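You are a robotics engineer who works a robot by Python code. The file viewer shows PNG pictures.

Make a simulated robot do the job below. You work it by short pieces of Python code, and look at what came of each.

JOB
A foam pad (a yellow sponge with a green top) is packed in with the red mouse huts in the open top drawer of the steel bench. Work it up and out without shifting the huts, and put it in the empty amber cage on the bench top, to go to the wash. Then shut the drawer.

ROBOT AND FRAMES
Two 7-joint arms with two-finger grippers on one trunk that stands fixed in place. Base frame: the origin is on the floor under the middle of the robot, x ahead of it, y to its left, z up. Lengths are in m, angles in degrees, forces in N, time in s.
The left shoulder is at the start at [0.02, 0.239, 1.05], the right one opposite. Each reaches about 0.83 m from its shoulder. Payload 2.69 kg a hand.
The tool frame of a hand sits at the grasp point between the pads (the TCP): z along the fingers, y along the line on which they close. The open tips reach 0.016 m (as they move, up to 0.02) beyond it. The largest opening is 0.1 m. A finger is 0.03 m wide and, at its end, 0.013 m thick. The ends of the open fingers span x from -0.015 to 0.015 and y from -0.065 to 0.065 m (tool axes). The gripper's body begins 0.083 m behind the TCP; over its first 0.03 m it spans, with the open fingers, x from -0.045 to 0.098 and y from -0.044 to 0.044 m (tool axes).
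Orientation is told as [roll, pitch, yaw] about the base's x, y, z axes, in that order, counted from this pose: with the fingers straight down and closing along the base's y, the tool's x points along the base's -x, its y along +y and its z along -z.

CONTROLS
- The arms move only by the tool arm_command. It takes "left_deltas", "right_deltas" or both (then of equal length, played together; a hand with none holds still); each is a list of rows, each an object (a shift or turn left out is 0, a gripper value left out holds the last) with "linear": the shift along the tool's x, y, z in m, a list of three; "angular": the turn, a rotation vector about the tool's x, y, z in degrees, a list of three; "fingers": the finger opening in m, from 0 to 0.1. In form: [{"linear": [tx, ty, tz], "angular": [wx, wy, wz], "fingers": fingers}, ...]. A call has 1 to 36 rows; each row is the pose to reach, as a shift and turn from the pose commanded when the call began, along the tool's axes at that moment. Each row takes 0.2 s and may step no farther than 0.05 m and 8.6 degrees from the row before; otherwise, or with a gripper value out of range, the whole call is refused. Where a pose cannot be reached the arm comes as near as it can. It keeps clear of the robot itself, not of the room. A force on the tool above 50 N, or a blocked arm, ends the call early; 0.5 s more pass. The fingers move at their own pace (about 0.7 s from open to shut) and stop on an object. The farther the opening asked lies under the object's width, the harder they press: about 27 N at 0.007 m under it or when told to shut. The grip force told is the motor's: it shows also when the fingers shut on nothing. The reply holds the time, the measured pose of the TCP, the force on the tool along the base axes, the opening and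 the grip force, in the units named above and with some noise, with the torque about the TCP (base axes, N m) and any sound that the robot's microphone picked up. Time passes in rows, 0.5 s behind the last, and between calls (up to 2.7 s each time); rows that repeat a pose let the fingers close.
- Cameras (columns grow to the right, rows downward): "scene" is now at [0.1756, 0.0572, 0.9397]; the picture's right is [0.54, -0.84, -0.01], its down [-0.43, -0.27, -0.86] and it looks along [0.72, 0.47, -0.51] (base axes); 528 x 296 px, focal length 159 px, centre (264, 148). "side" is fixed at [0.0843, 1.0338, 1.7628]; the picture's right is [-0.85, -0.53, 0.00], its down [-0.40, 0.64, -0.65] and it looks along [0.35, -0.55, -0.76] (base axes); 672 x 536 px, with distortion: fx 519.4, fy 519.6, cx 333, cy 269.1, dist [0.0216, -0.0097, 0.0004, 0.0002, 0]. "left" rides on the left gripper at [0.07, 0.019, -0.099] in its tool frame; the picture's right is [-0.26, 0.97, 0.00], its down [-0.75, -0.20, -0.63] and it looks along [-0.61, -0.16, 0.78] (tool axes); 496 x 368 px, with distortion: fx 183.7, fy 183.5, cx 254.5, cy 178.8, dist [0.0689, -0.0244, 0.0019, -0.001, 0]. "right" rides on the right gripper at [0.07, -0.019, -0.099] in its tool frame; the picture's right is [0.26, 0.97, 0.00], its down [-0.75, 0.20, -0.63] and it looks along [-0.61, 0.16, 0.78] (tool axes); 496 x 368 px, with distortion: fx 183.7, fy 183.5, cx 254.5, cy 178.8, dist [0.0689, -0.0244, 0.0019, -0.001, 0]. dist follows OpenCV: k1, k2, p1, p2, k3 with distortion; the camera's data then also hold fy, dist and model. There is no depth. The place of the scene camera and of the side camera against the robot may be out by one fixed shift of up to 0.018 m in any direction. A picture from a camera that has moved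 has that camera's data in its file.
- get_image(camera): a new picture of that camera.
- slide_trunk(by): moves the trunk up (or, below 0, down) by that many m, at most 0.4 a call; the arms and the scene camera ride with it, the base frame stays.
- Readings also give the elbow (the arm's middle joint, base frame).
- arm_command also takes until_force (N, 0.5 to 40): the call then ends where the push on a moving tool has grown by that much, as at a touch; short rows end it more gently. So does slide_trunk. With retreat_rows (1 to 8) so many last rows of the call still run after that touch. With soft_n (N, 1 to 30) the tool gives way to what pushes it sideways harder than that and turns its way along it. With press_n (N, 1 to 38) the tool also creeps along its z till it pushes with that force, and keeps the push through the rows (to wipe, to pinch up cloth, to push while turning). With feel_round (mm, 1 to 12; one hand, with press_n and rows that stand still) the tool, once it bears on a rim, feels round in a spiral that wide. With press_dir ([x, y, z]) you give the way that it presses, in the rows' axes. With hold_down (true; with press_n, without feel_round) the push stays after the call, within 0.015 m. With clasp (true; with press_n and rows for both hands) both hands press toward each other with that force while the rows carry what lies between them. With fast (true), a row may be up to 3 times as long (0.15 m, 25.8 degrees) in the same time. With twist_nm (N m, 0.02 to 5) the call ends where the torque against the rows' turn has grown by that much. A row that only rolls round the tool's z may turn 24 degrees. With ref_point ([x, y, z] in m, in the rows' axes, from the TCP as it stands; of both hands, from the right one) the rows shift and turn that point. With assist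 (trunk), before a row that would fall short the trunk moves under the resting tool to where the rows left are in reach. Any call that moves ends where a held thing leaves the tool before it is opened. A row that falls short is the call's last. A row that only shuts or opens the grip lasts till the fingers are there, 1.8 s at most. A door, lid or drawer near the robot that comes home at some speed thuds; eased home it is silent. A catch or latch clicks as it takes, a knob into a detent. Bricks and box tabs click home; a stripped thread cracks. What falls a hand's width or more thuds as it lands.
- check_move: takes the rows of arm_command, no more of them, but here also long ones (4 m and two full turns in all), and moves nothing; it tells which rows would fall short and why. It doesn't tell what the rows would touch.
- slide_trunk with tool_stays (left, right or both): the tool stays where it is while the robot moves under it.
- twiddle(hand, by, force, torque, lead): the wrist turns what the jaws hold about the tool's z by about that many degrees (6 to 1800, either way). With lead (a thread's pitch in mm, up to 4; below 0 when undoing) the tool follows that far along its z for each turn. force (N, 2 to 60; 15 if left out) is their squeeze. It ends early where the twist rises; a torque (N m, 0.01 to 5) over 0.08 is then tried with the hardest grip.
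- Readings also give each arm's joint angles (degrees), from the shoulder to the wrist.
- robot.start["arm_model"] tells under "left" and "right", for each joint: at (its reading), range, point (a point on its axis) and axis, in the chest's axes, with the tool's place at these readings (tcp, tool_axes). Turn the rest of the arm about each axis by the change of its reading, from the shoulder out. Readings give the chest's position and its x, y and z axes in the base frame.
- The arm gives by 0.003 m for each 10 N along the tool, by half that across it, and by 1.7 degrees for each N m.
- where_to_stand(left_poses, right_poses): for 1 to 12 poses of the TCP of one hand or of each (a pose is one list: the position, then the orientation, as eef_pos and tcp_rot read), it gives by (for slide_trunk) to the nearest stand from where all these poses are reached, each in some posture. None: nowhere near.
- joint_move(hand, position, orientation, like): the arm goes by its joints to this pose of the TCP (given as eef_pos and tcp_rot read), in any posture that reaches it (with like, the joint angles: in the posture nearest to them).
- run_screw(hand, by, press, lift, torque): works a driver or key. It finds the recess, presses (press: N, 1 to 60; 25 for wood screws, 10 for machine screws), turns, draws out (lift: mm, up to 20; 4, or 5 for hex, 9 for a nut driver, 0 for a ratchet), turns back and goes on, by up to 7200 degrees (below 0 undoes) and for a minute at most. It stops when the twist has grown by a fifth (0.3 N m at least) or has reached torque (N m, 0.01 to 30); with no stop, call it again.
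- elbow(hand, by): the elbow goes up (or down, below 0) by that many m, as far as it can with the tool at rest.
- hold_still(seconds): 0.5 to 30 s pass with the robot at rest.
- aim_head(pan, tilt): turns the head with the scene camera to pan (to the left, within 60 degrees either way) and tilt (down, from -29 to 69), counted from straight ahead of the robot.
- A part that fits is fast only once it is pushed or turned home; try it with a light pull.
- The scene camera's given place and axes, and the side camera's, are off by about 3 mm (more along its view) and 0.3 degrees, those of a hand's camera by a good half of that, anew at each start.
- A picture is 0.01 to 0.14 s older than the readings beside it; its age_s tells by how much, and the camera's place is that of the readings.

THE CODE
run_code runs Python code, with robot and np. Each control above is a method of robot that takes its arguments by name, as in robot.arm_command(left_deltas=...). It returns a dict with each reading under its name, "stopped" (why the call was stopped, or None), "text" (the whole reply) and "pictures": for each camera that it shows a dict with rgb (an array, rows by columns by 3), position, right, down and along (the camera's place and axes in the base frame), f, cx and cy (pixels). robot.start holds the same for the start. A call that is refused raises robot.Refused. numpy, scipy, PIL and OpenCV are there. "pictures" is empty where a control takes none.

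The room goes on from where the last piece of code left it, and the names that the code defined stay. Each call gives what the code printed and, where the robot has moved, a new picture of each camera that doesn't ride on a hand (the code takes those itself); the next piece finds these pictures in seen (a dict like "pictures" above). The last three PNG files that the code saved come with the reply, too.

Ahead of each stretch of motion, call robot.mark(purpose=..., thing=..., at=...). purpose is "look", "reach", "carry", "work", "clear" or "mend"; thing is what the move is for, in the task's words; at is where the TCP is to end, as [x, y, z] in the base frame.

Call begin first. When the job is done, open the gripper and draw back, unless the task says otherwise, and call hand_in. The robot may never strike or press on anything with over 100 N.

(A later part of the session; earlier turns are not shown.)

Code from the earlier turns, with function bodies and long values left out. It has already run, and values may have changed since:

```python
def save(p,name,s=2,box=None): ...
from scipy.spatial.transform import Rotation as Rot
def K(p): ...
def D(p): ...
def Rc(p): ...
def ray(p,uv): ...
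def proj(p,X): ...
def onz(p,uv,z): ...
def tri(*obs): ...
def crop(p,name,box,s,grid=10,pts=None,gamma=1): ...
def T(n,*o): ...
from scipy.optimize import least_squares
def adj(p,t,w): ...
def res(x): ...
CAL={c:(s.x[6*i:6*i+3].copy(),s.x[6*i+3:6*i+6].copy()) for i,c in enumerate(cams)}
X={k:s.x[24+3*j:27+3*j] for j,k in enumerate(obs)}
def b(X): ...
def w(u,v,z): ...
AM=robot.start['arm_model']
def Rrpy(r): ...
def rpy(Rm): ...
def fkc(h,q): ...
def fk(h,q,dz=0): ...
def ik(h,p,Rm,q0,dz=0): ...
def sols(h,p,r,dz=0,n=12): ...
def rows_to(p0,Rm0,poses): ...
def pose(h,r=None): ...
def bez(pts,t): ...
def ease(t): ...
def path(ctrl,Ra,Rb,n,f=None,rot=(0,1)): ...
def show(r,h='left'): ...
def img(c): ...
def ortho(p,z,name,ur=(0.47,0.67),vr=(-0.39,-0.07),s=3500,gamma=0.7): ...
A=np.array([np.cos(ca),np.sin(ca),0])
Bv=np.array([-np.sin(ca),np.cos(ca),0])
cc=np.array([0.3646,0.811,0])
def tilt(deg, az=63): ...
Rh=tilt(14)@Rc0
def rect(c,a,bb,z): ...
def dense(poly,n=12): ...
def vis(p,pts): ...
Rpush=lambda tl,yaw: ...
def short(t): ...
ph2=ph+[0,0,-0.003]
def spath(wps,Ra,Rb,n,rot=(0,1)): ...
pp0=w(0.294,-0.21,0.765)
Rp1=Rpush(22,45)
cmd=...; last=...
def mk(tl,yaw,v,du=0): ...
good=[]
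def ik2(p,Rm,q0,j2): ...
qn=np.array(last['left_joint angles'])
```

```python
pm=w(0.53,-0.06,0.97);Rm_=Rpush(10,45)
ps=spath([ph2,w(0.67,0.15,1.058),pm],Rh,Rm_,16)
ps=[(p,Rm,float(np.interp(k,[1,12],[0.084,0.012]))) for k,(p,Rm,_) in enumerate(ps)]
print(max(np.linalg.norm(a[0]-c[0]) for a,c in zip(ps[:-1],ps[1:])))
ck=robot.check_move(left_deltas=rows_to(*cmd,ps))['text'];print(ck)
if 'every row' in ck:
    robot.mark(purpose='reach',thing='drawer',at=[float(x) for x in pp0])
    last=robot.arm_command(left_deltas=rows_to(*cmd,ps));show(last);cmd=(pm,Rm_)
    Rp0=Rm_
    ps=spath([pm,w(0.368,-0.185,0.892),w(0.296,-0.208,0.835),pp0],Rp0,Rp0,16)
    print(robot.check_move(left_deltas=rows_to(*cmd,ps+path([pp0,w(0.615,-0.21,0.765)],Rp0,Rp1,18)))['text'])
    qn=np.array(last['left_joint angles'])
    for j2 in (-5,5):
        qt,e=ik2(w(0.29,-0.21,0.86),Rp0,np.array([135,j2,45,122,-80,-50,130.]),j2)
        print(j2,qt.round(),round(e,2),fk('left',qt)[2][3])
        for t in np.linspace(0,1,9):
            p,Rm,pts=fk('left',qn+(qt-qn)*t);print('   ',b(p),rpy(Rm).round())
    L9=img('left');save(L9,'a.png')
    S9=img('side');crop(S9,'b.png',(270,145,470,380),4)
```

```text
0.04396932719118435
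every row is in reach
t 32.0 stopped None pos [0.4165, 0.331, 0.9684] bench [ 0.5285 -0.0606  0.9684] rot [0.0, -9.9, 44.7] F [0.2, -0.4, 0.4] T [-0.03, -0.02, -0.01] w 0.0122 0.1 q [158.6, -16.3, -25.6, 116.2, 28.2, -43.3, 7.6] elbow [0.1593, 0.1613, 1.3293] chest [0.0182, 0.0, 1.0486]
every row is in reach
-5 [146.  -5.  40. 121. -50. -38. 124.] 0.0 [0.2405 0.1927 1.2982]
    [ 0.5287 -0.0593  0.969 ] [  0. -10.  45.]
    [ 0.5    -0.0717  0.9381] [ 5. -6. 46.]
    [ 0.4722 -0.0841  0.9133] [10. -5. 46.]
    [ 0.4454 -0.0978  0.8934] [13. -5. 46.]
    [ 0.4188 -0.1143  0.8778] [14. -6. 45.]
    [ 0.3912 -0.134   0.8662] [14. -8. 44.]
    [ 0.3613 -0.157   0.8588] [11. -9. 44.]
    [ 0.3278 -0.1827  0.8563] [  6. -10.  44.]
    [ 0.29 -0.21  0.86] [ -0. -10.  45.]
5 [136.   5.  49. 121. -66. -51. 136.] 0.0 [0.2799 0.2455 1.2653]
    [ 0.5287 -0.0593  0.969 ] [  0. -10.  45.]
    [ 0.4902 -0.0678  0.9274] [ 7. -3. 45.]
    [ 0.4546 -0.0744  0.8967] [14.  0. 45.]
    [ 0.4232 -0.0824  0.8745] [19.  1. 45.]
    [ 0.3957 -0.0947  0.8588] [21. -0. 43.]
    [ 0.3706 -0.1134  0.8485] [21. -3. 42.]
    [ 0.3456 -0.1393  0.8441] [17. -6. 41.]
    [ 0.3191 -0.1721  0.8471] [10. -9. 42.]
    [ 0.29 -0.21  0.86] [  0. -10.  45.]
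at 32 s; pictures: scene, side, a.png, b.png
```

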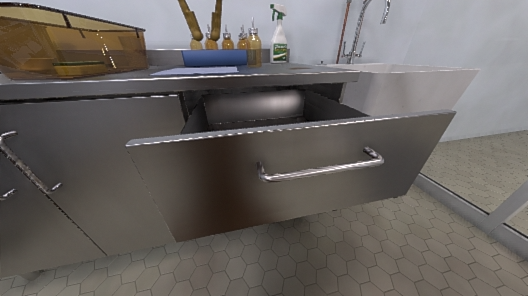

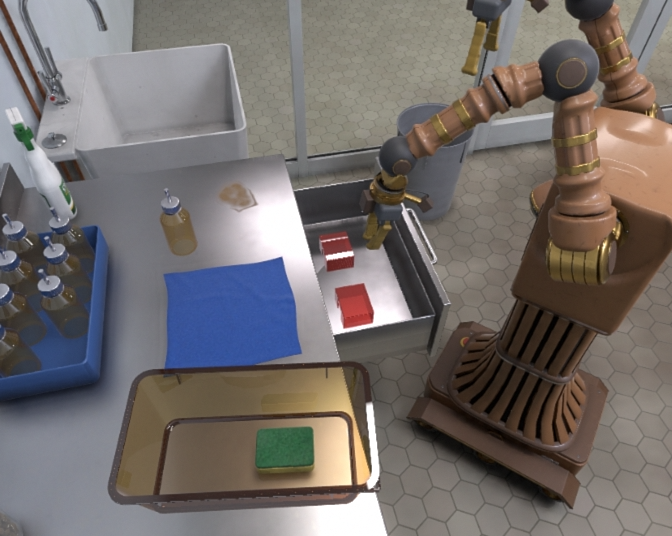

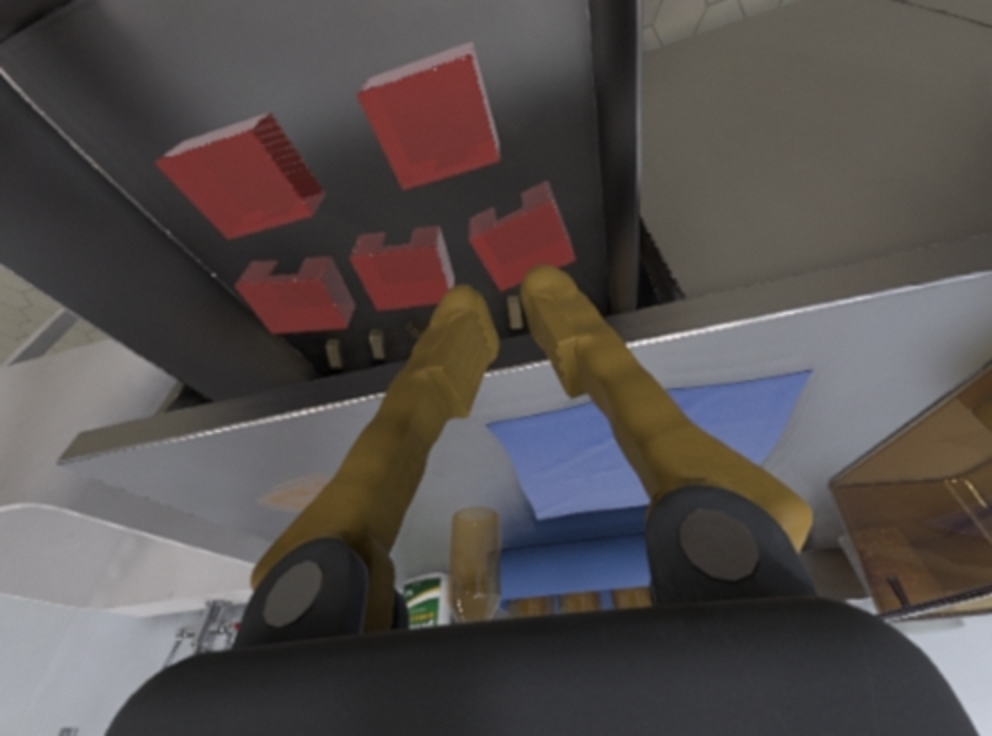

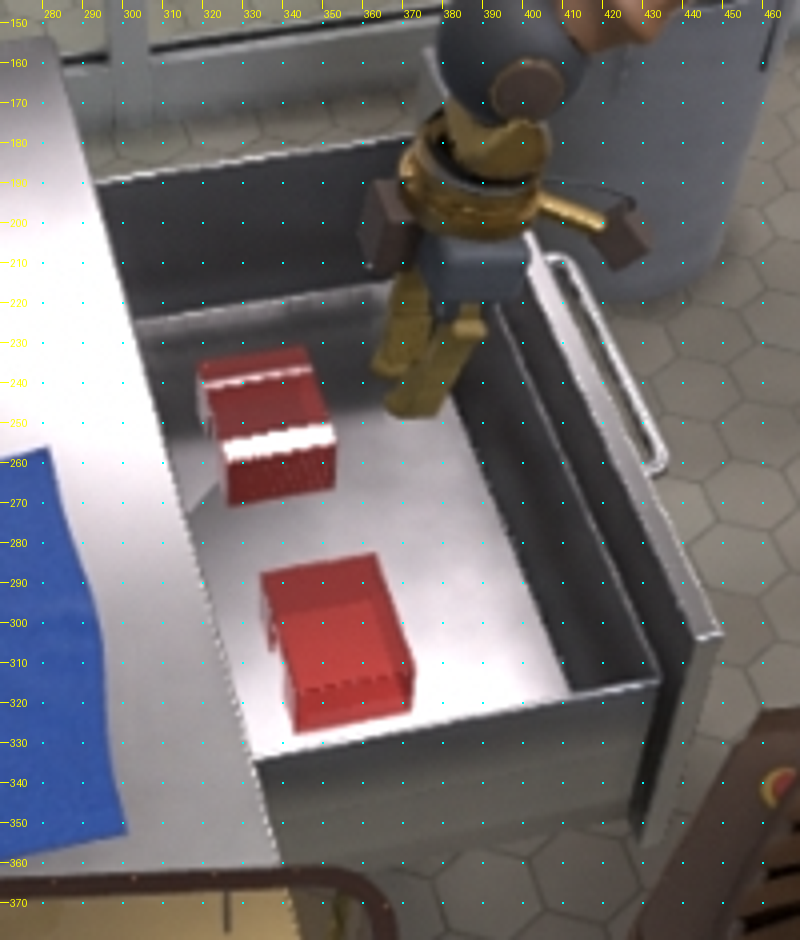

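```python
print(max(np.linalg.norm(a[0]-c[0]) for a,c in zip(ps[:-1],ps[1:])))
robot.mark(purpose='reach',thing='drawer',at=[float(x) for x in pp0])
last=robot.arm_command(left_deltas=rows_to(*cmd,ps));show(last);cmd=(pp0,Rp0);print(last['text'][-500:])
L9=img('left');crop(L9,'a.png',(0,0,496,368),2,grid=20,pts=vis(L9,dense([X['hL'],X['hR']])),gamma=0.75)
S9=img('side');crop(S9,'b.png',(300,115,500,350),4)
```

```text
0.037929038769008584
t 37.3 stopped None pos [0.3544, 0.059, 0.7635] bench [ 0.2923 -0.2089  0.7635] rot [0.3, -9.9, 45.2] F [-0.1, 0.1, 0.8] T [-0.02, 0.01, -0.03] w 0.0122 0.1 q [131.9, -11.5, 33.4, 119.1, -70.1, -29.4, 142.4] elbow [0.2689, 0.1583, 1.241] chest [0.0182, -0.0002, 1.049]
2, 0.2, 0.0]
right_wrist_force: [0.1, 0.3, -0.1]
right_wrist_torque: [0.0, -0.04, -0.01]
right_width: 0.1001
right_grasp_force: 0.1
right_joint angles: [144.7, 1.1, 84.1, 56.5, 139.8, 114.2, -116.2]
right_elbow: [0.2111, -0.2177, 1.3102]
left joints allow a turn about the tool's z of: [310.0, -20.0]
trunk travel left (down, up): [-0.277, 0.413]
chest position: [0.0182, -0.0002, 1.049]
chest axes: [[0.9999, -0.0001, -0.0173], [0.0001, 1.0, 0.0], [0.0173, 0.0, 0.9999]]
head pan, tilt: [32.6, 29.9]
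at 37 s; pictures: scene, side, a.png, b.png
```

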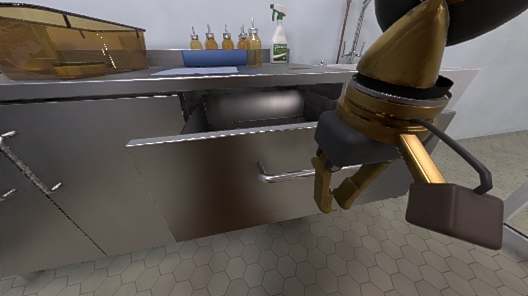

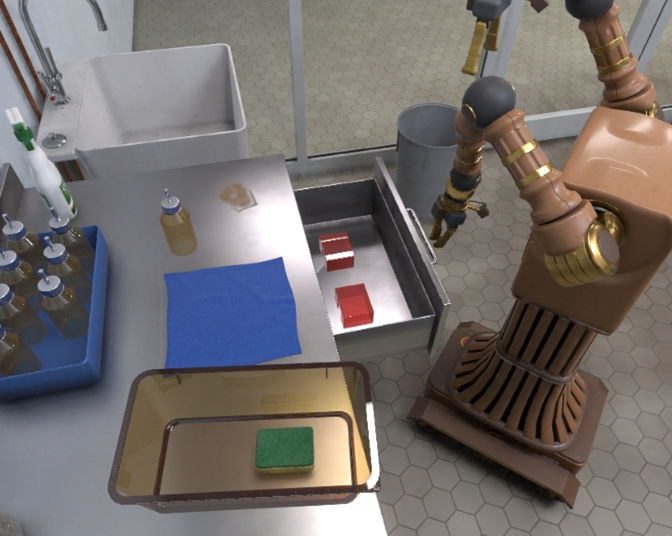

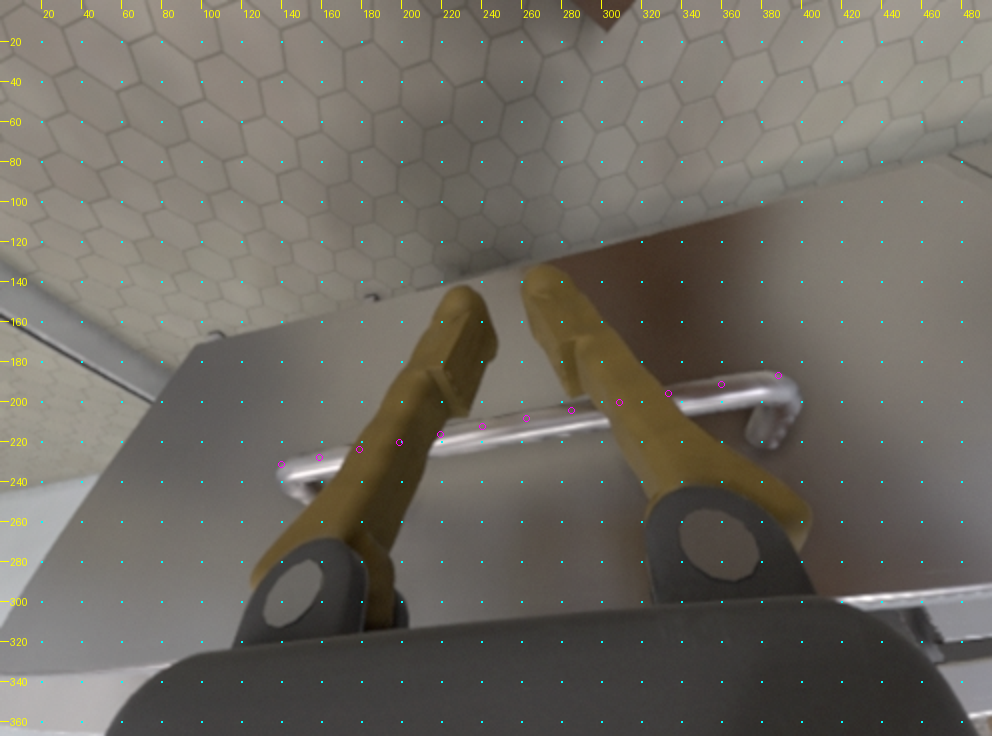

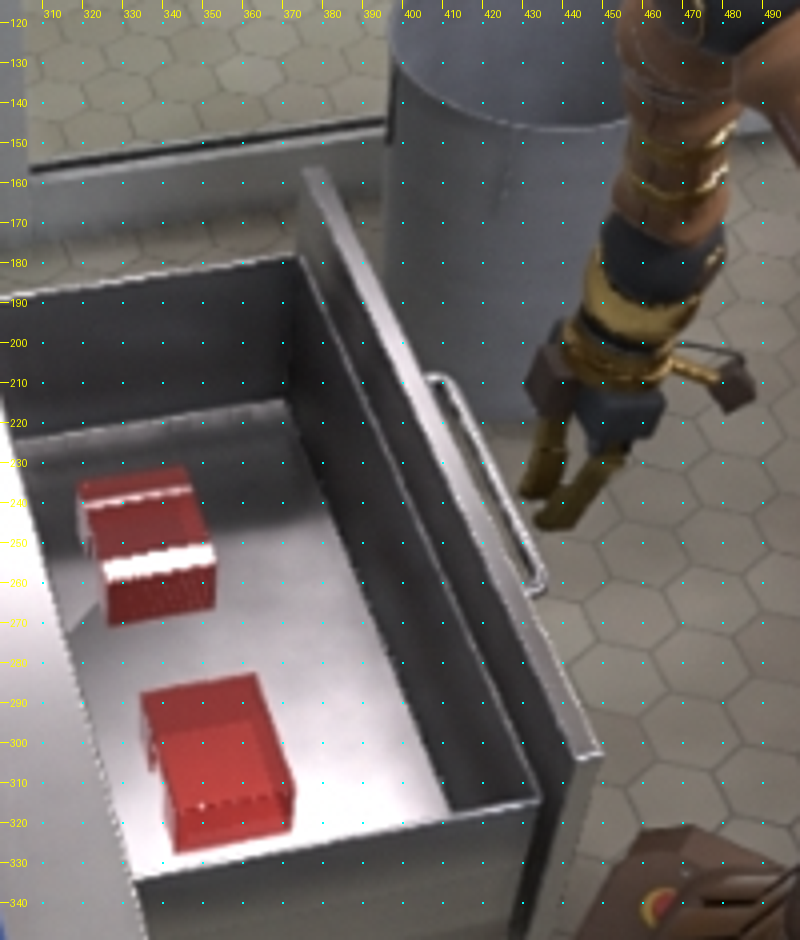

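```python
pp1=w(0.585,-0.21,0.765)
ps=path([pp0,pp1],Rp0,Rp1,33)
ck=robot.check_move(left_deltas=rows_to(*cmd,ps+[(w(0.62,-0.21,0.765),Rp1)]))['text'];print(ck)
if 'every row' in ck:
    robot.mark(purpose='work',thing='drawer',at=[float(x) for x in pp1])
    last=robot.arm_command(left_deltas=rows_to(*cmd,ps));show(last);cmd=(pp1,Rp1);print(last['text'][:200])
    L10=img('left');crop(L10,'a.png',(0,0,496,368),2,grid=20,gamma=0.75)
    C10=img('scene');crop(C10,'b.png',(130,30,400,200),4,gamma=0.75)
```

```text
every row is in reach
t 44.1 stopped None pos [0.5571, 0.2628, 0.7642] bench [ 0.5797 -0.2082  0.7642] rot [0.2, -21.6, 44.7] F [-2.2, -2.8, -3.8] T [0.05, 0.01, -0.07] w 0.0122 0.4 q [120.9, 10.1, 16.3, 91.2, -72.9, -35.1, 105.4] elbow [0.3085, 0.2873, 1.1887] chest [0.0181, -0.0014, 1.0488]
time: 44.1
left_eef_pos: [0.5571, 0.2628, 0.7642]
left_tcp_rot: [0.2, -21.6, 44.7]
left_wrist_force: [-2.2, -2.8, -3.8]
left_wrist_torque: [0.05, 0.01, -0.07]
left_width: 0.0122
left_grasp_force: 0.4
at 44 s; pictures: scene, side, a.png, b.png
```

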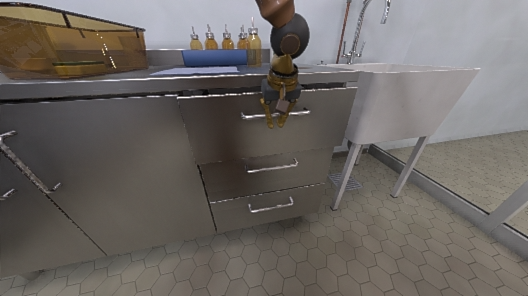

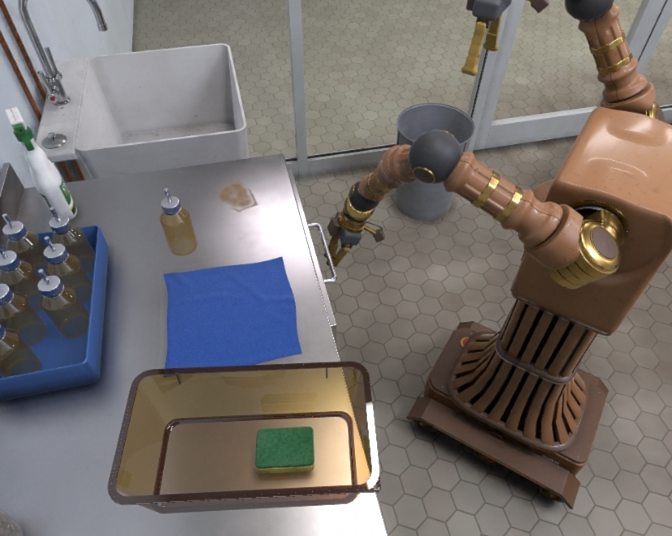

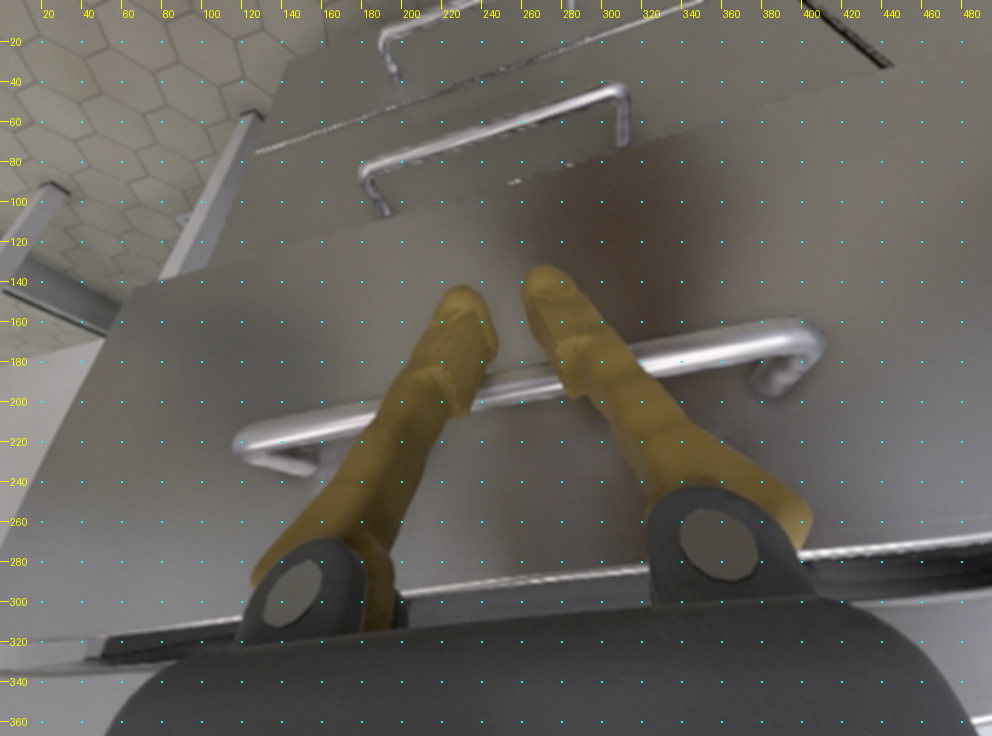

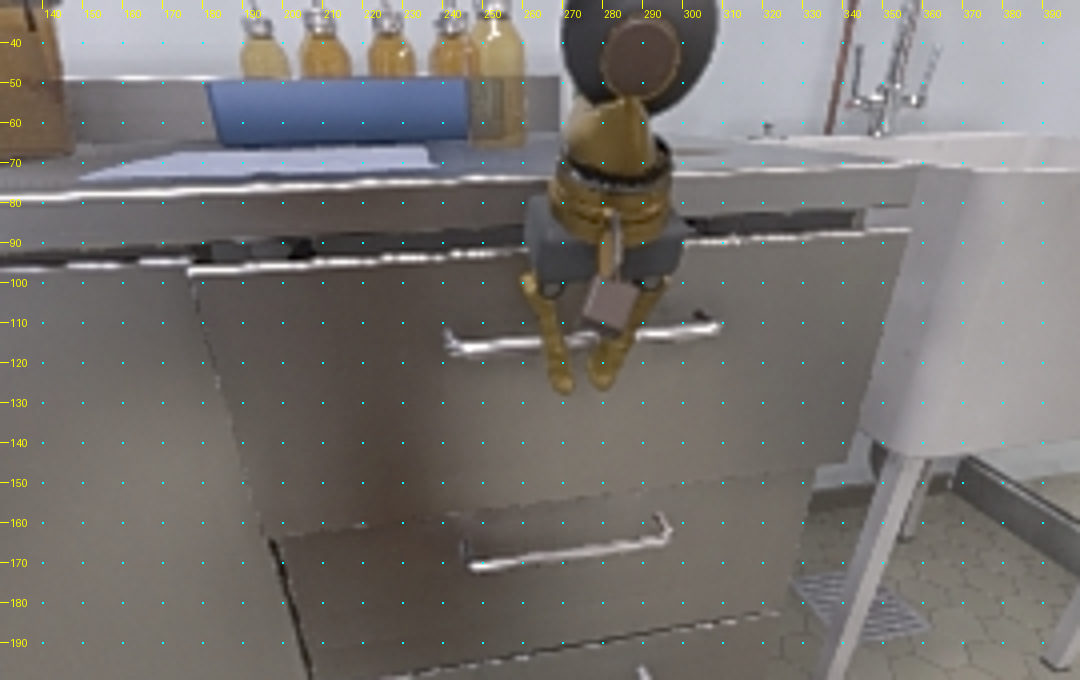

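```python
print(b(onz(adj(C10,*CAL['scene']),(176.5,97.3),0.83)),b(onz(adj(C10,*CAL['scene']),(357,87),0.83)))
ps=[(pp1+w(0.003*k,0,0),Rp1) for k in range(1,17)]
robot.mark(purpose='work',thing='drawer',at=[float(x) for x in w(0.612,-0.21,0.765)])
last=robot.arm_command(left_deltas=rows_to(*cmd,ps),until_force=10);show(last);print(last['text'])
L11=img('left');crop(L11,'a.png',(0,0,496,368),2,grid=20,gamma=0.75)
C11=img('scene');crop(C11,'b.png',(130,30,400,240),4,gamma=0.75)
```

```text
[0.634  0.0503 0.83  ] [ 0.6374 -0.5022  0.83  ]
t 47.8 stopped stopped in row 16 (left hand): the force on the tool changed by as much as was asked; the commanded pose now lies on the row's line, as far along as the tool got pos [0.5859, 0.2911, 0.7633] bench [ 0.6201 -0.2086  0.7633] rot [0.3, -21.5, 44.7] F [-1.0, -1.1, -0.1] T [0.0, -0.01, -0.03] w 0.0122 0.0 q [117.6, 13.9, 17.5, 83.0, -69.2, -37.6, 95.4] elbow [0.3126, 0.3072, 1.172] chest [0.018, -0.0014, 1.0489]
time: 47.8
left_eef_pos: [0.5859, 0.2911, 0.7633]
left_tcp_rot: [0.3, -21.5, 44.7]
left_wrist_force: [-1.0, -1.1, -0.1]
left_wrist_torque: [0.0, -0.01, -0.03]
left_width: 0.0122
left_grasp_force: 0.0
left_joint angles: [117.6, 13.9, 17.5, 83.0, -69.2, -37.6, 95.4]
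left_elbow: [0.3126, 0.3072, 1.172]
right_eef_pos: [0.3647, 0.0106, 1.2439]
right_tcp_rot: [-0.2, 0.2, 0.0]
right_wrist_force: [0.3, -0.4, 0.2]
right_wrist_torque: [-0.02, 0.03, 0.01]
right_width: 0.1001
right_grasp_force: 0.0
right_joint angles: [144.8, 1.0, 84.1, 56.2, 139.8, 114.4, -116.3]
right_elbow: [0.2069, -0.2156, 1.3119]
left joints allow a turn about the tool's z of: [260.0, -140.0]
trunk travel left (down, up): [-0.276, 0.414]
chest position: [0.018, -0.0014, 1.0489]
chest axes: [[0.9999, 0.0, -0.0172], [0.0, 1.0, 0.0001], [0.0172, -0.0001, 0.9999]]
head pan, tilt: [32.6, 29.9]
heard: thud
stopped in row 16 (left hand): the force on the tool changed by as much as was asked; the commanded pose now lies on the row's line, as far along as the tool got
at 48 s; pictures: scene, side, a.png, b.png
```

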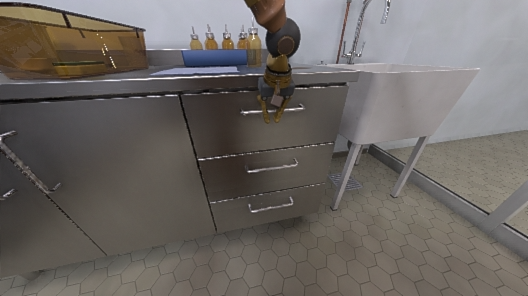

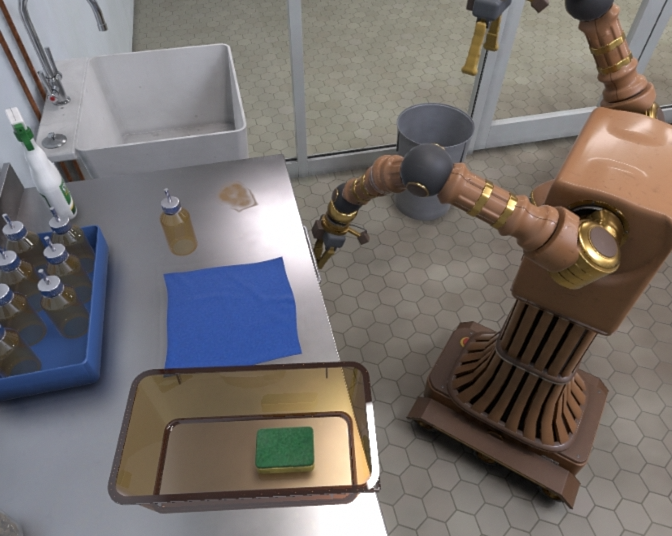

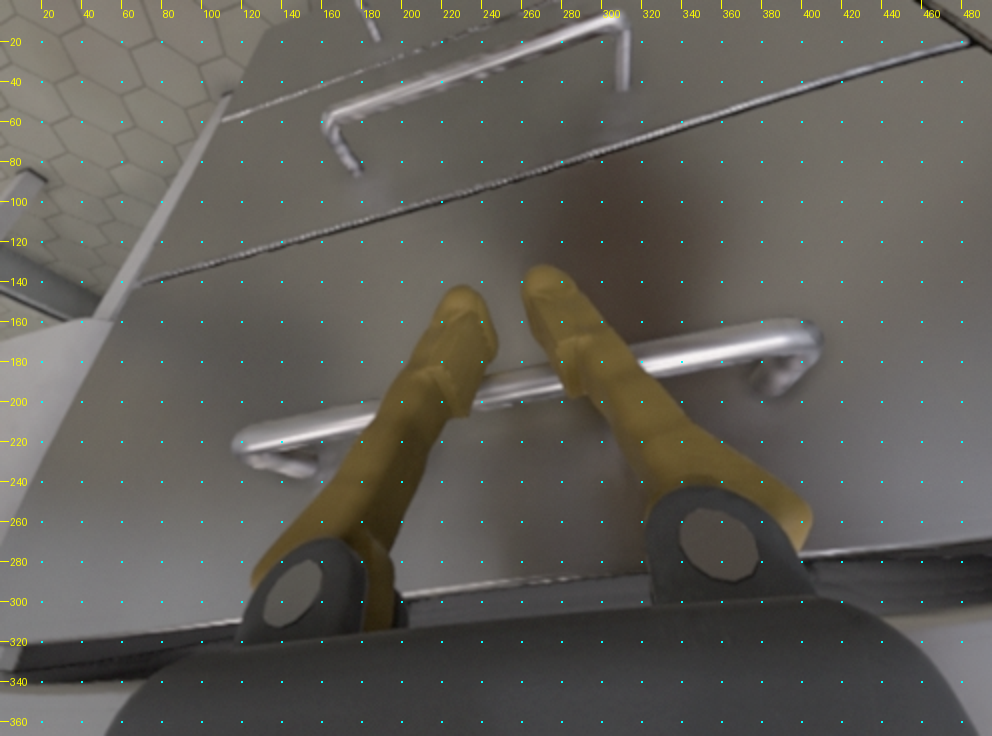

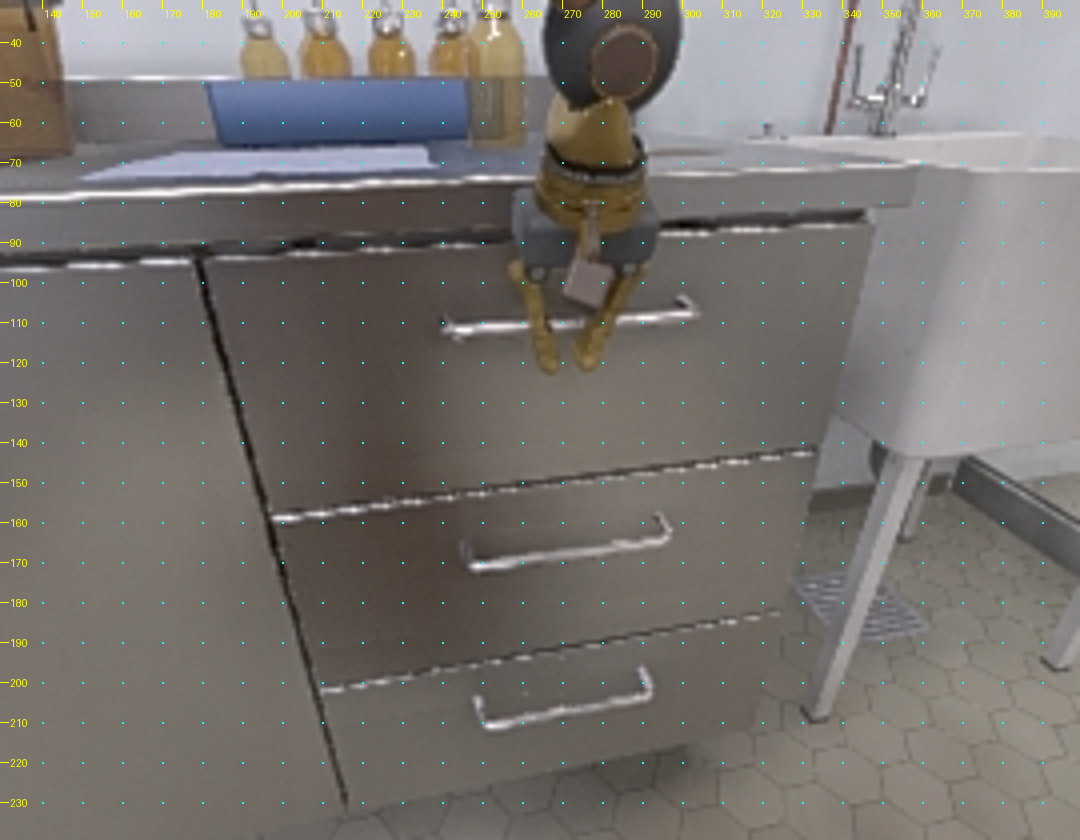

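```python
p0,Ra=pose('left');pe=w(0.49,-0.19,0.85)
ps=path([p0,p0+w(-0.07,0,0.005),pe],Ra,Ra,10)
ps=[(p,Rm,float(np.interp(k,[2,8],[0.012,0.1]))) for k,(p,Rm,_) in enumerate(ps)]
rows=rows_to(p0,Ra,ps)
ck=robot.check_move(left_deltas=rows)['text'];print(ck)
if 'every row' in ck:
    robot.mark(purpose='clear',thing='drawer',at=[float(x) for x in pe])
    last=robot.arm_command(left_deltas=rows);show(last);print('heard' in last['text'])
    C12=img('scene');crop(C12,'b.png',(130,30,400,240),4,gamma=0.75)
    save(img('left'),'a.png')
```

```text
every row is in reach
t 50.4 stopped None pos [0.4797, 0.2121, 0.8499] bench [ 0.4891 -0.1893  0.8499] rot [-0.1, -21.8, 44.9] F [0.8, 0.0, -0.5] T [0.02, -0.01, -0.03] w 0.0997 0.2 q [139.8, 6.0, 19.7, 111.9, -69.4, -37.6, 114.4] elbow [0.249, 0.2625, 1.2775] chest [0.0178, -0.0002, 1.0508]
False
at 50 s; pictures: scene, side, b.png, a.png
```

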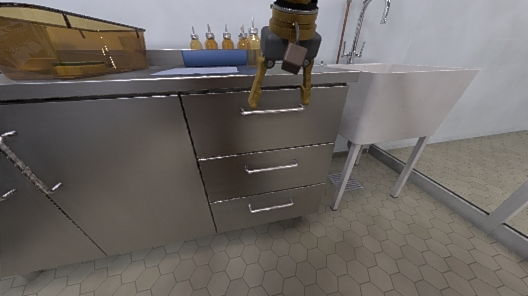

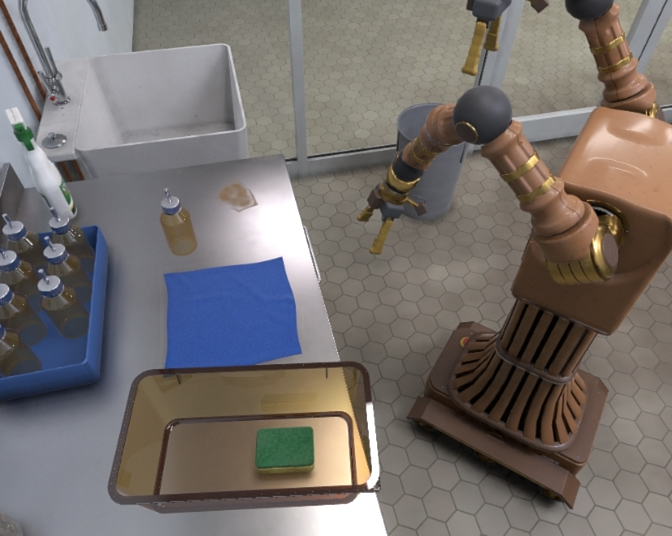

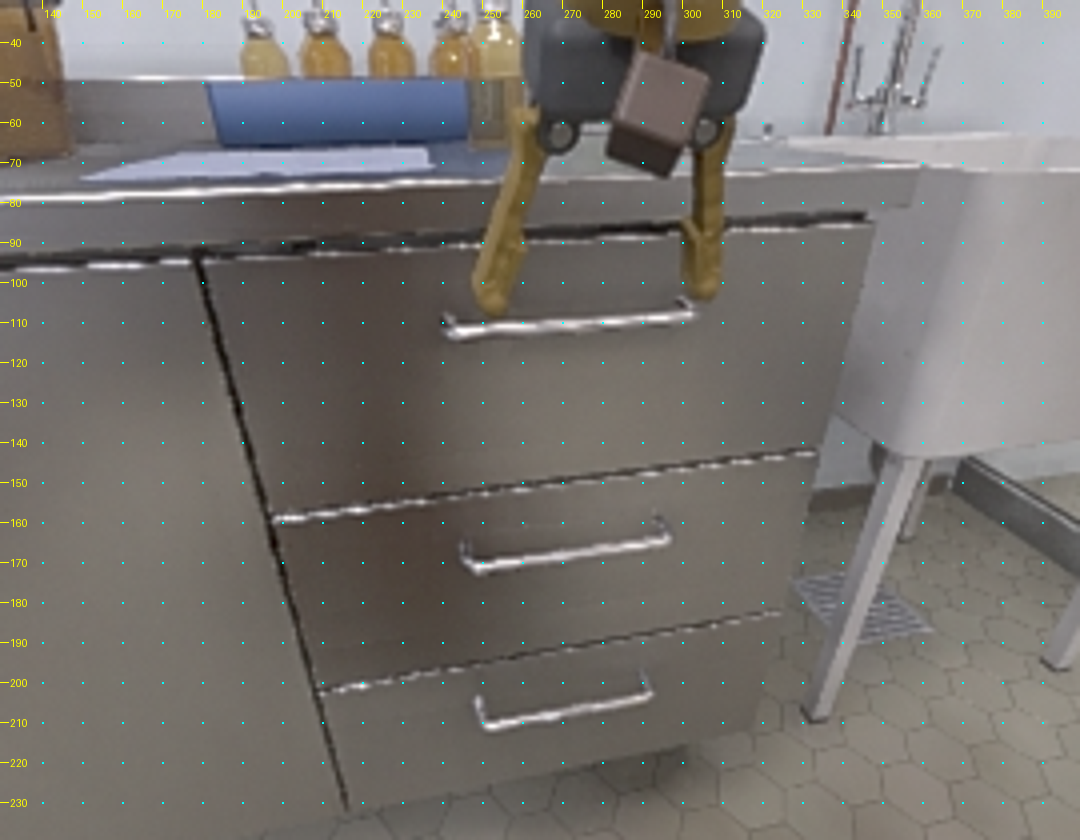

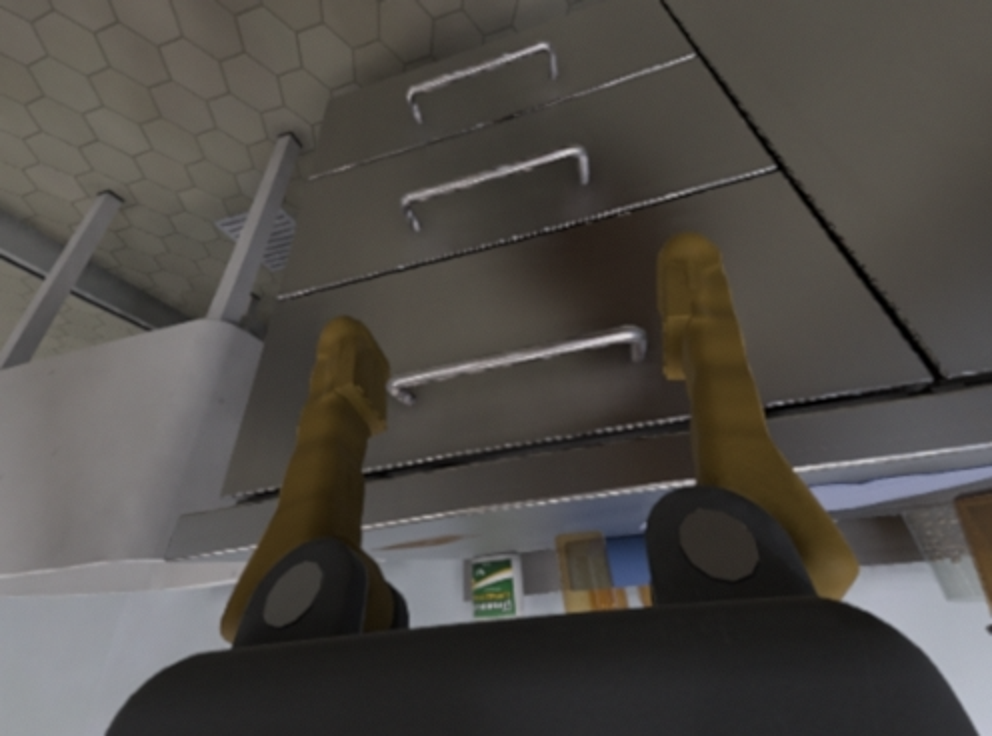

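Request:
hand_in()

```text
Handed in.
```

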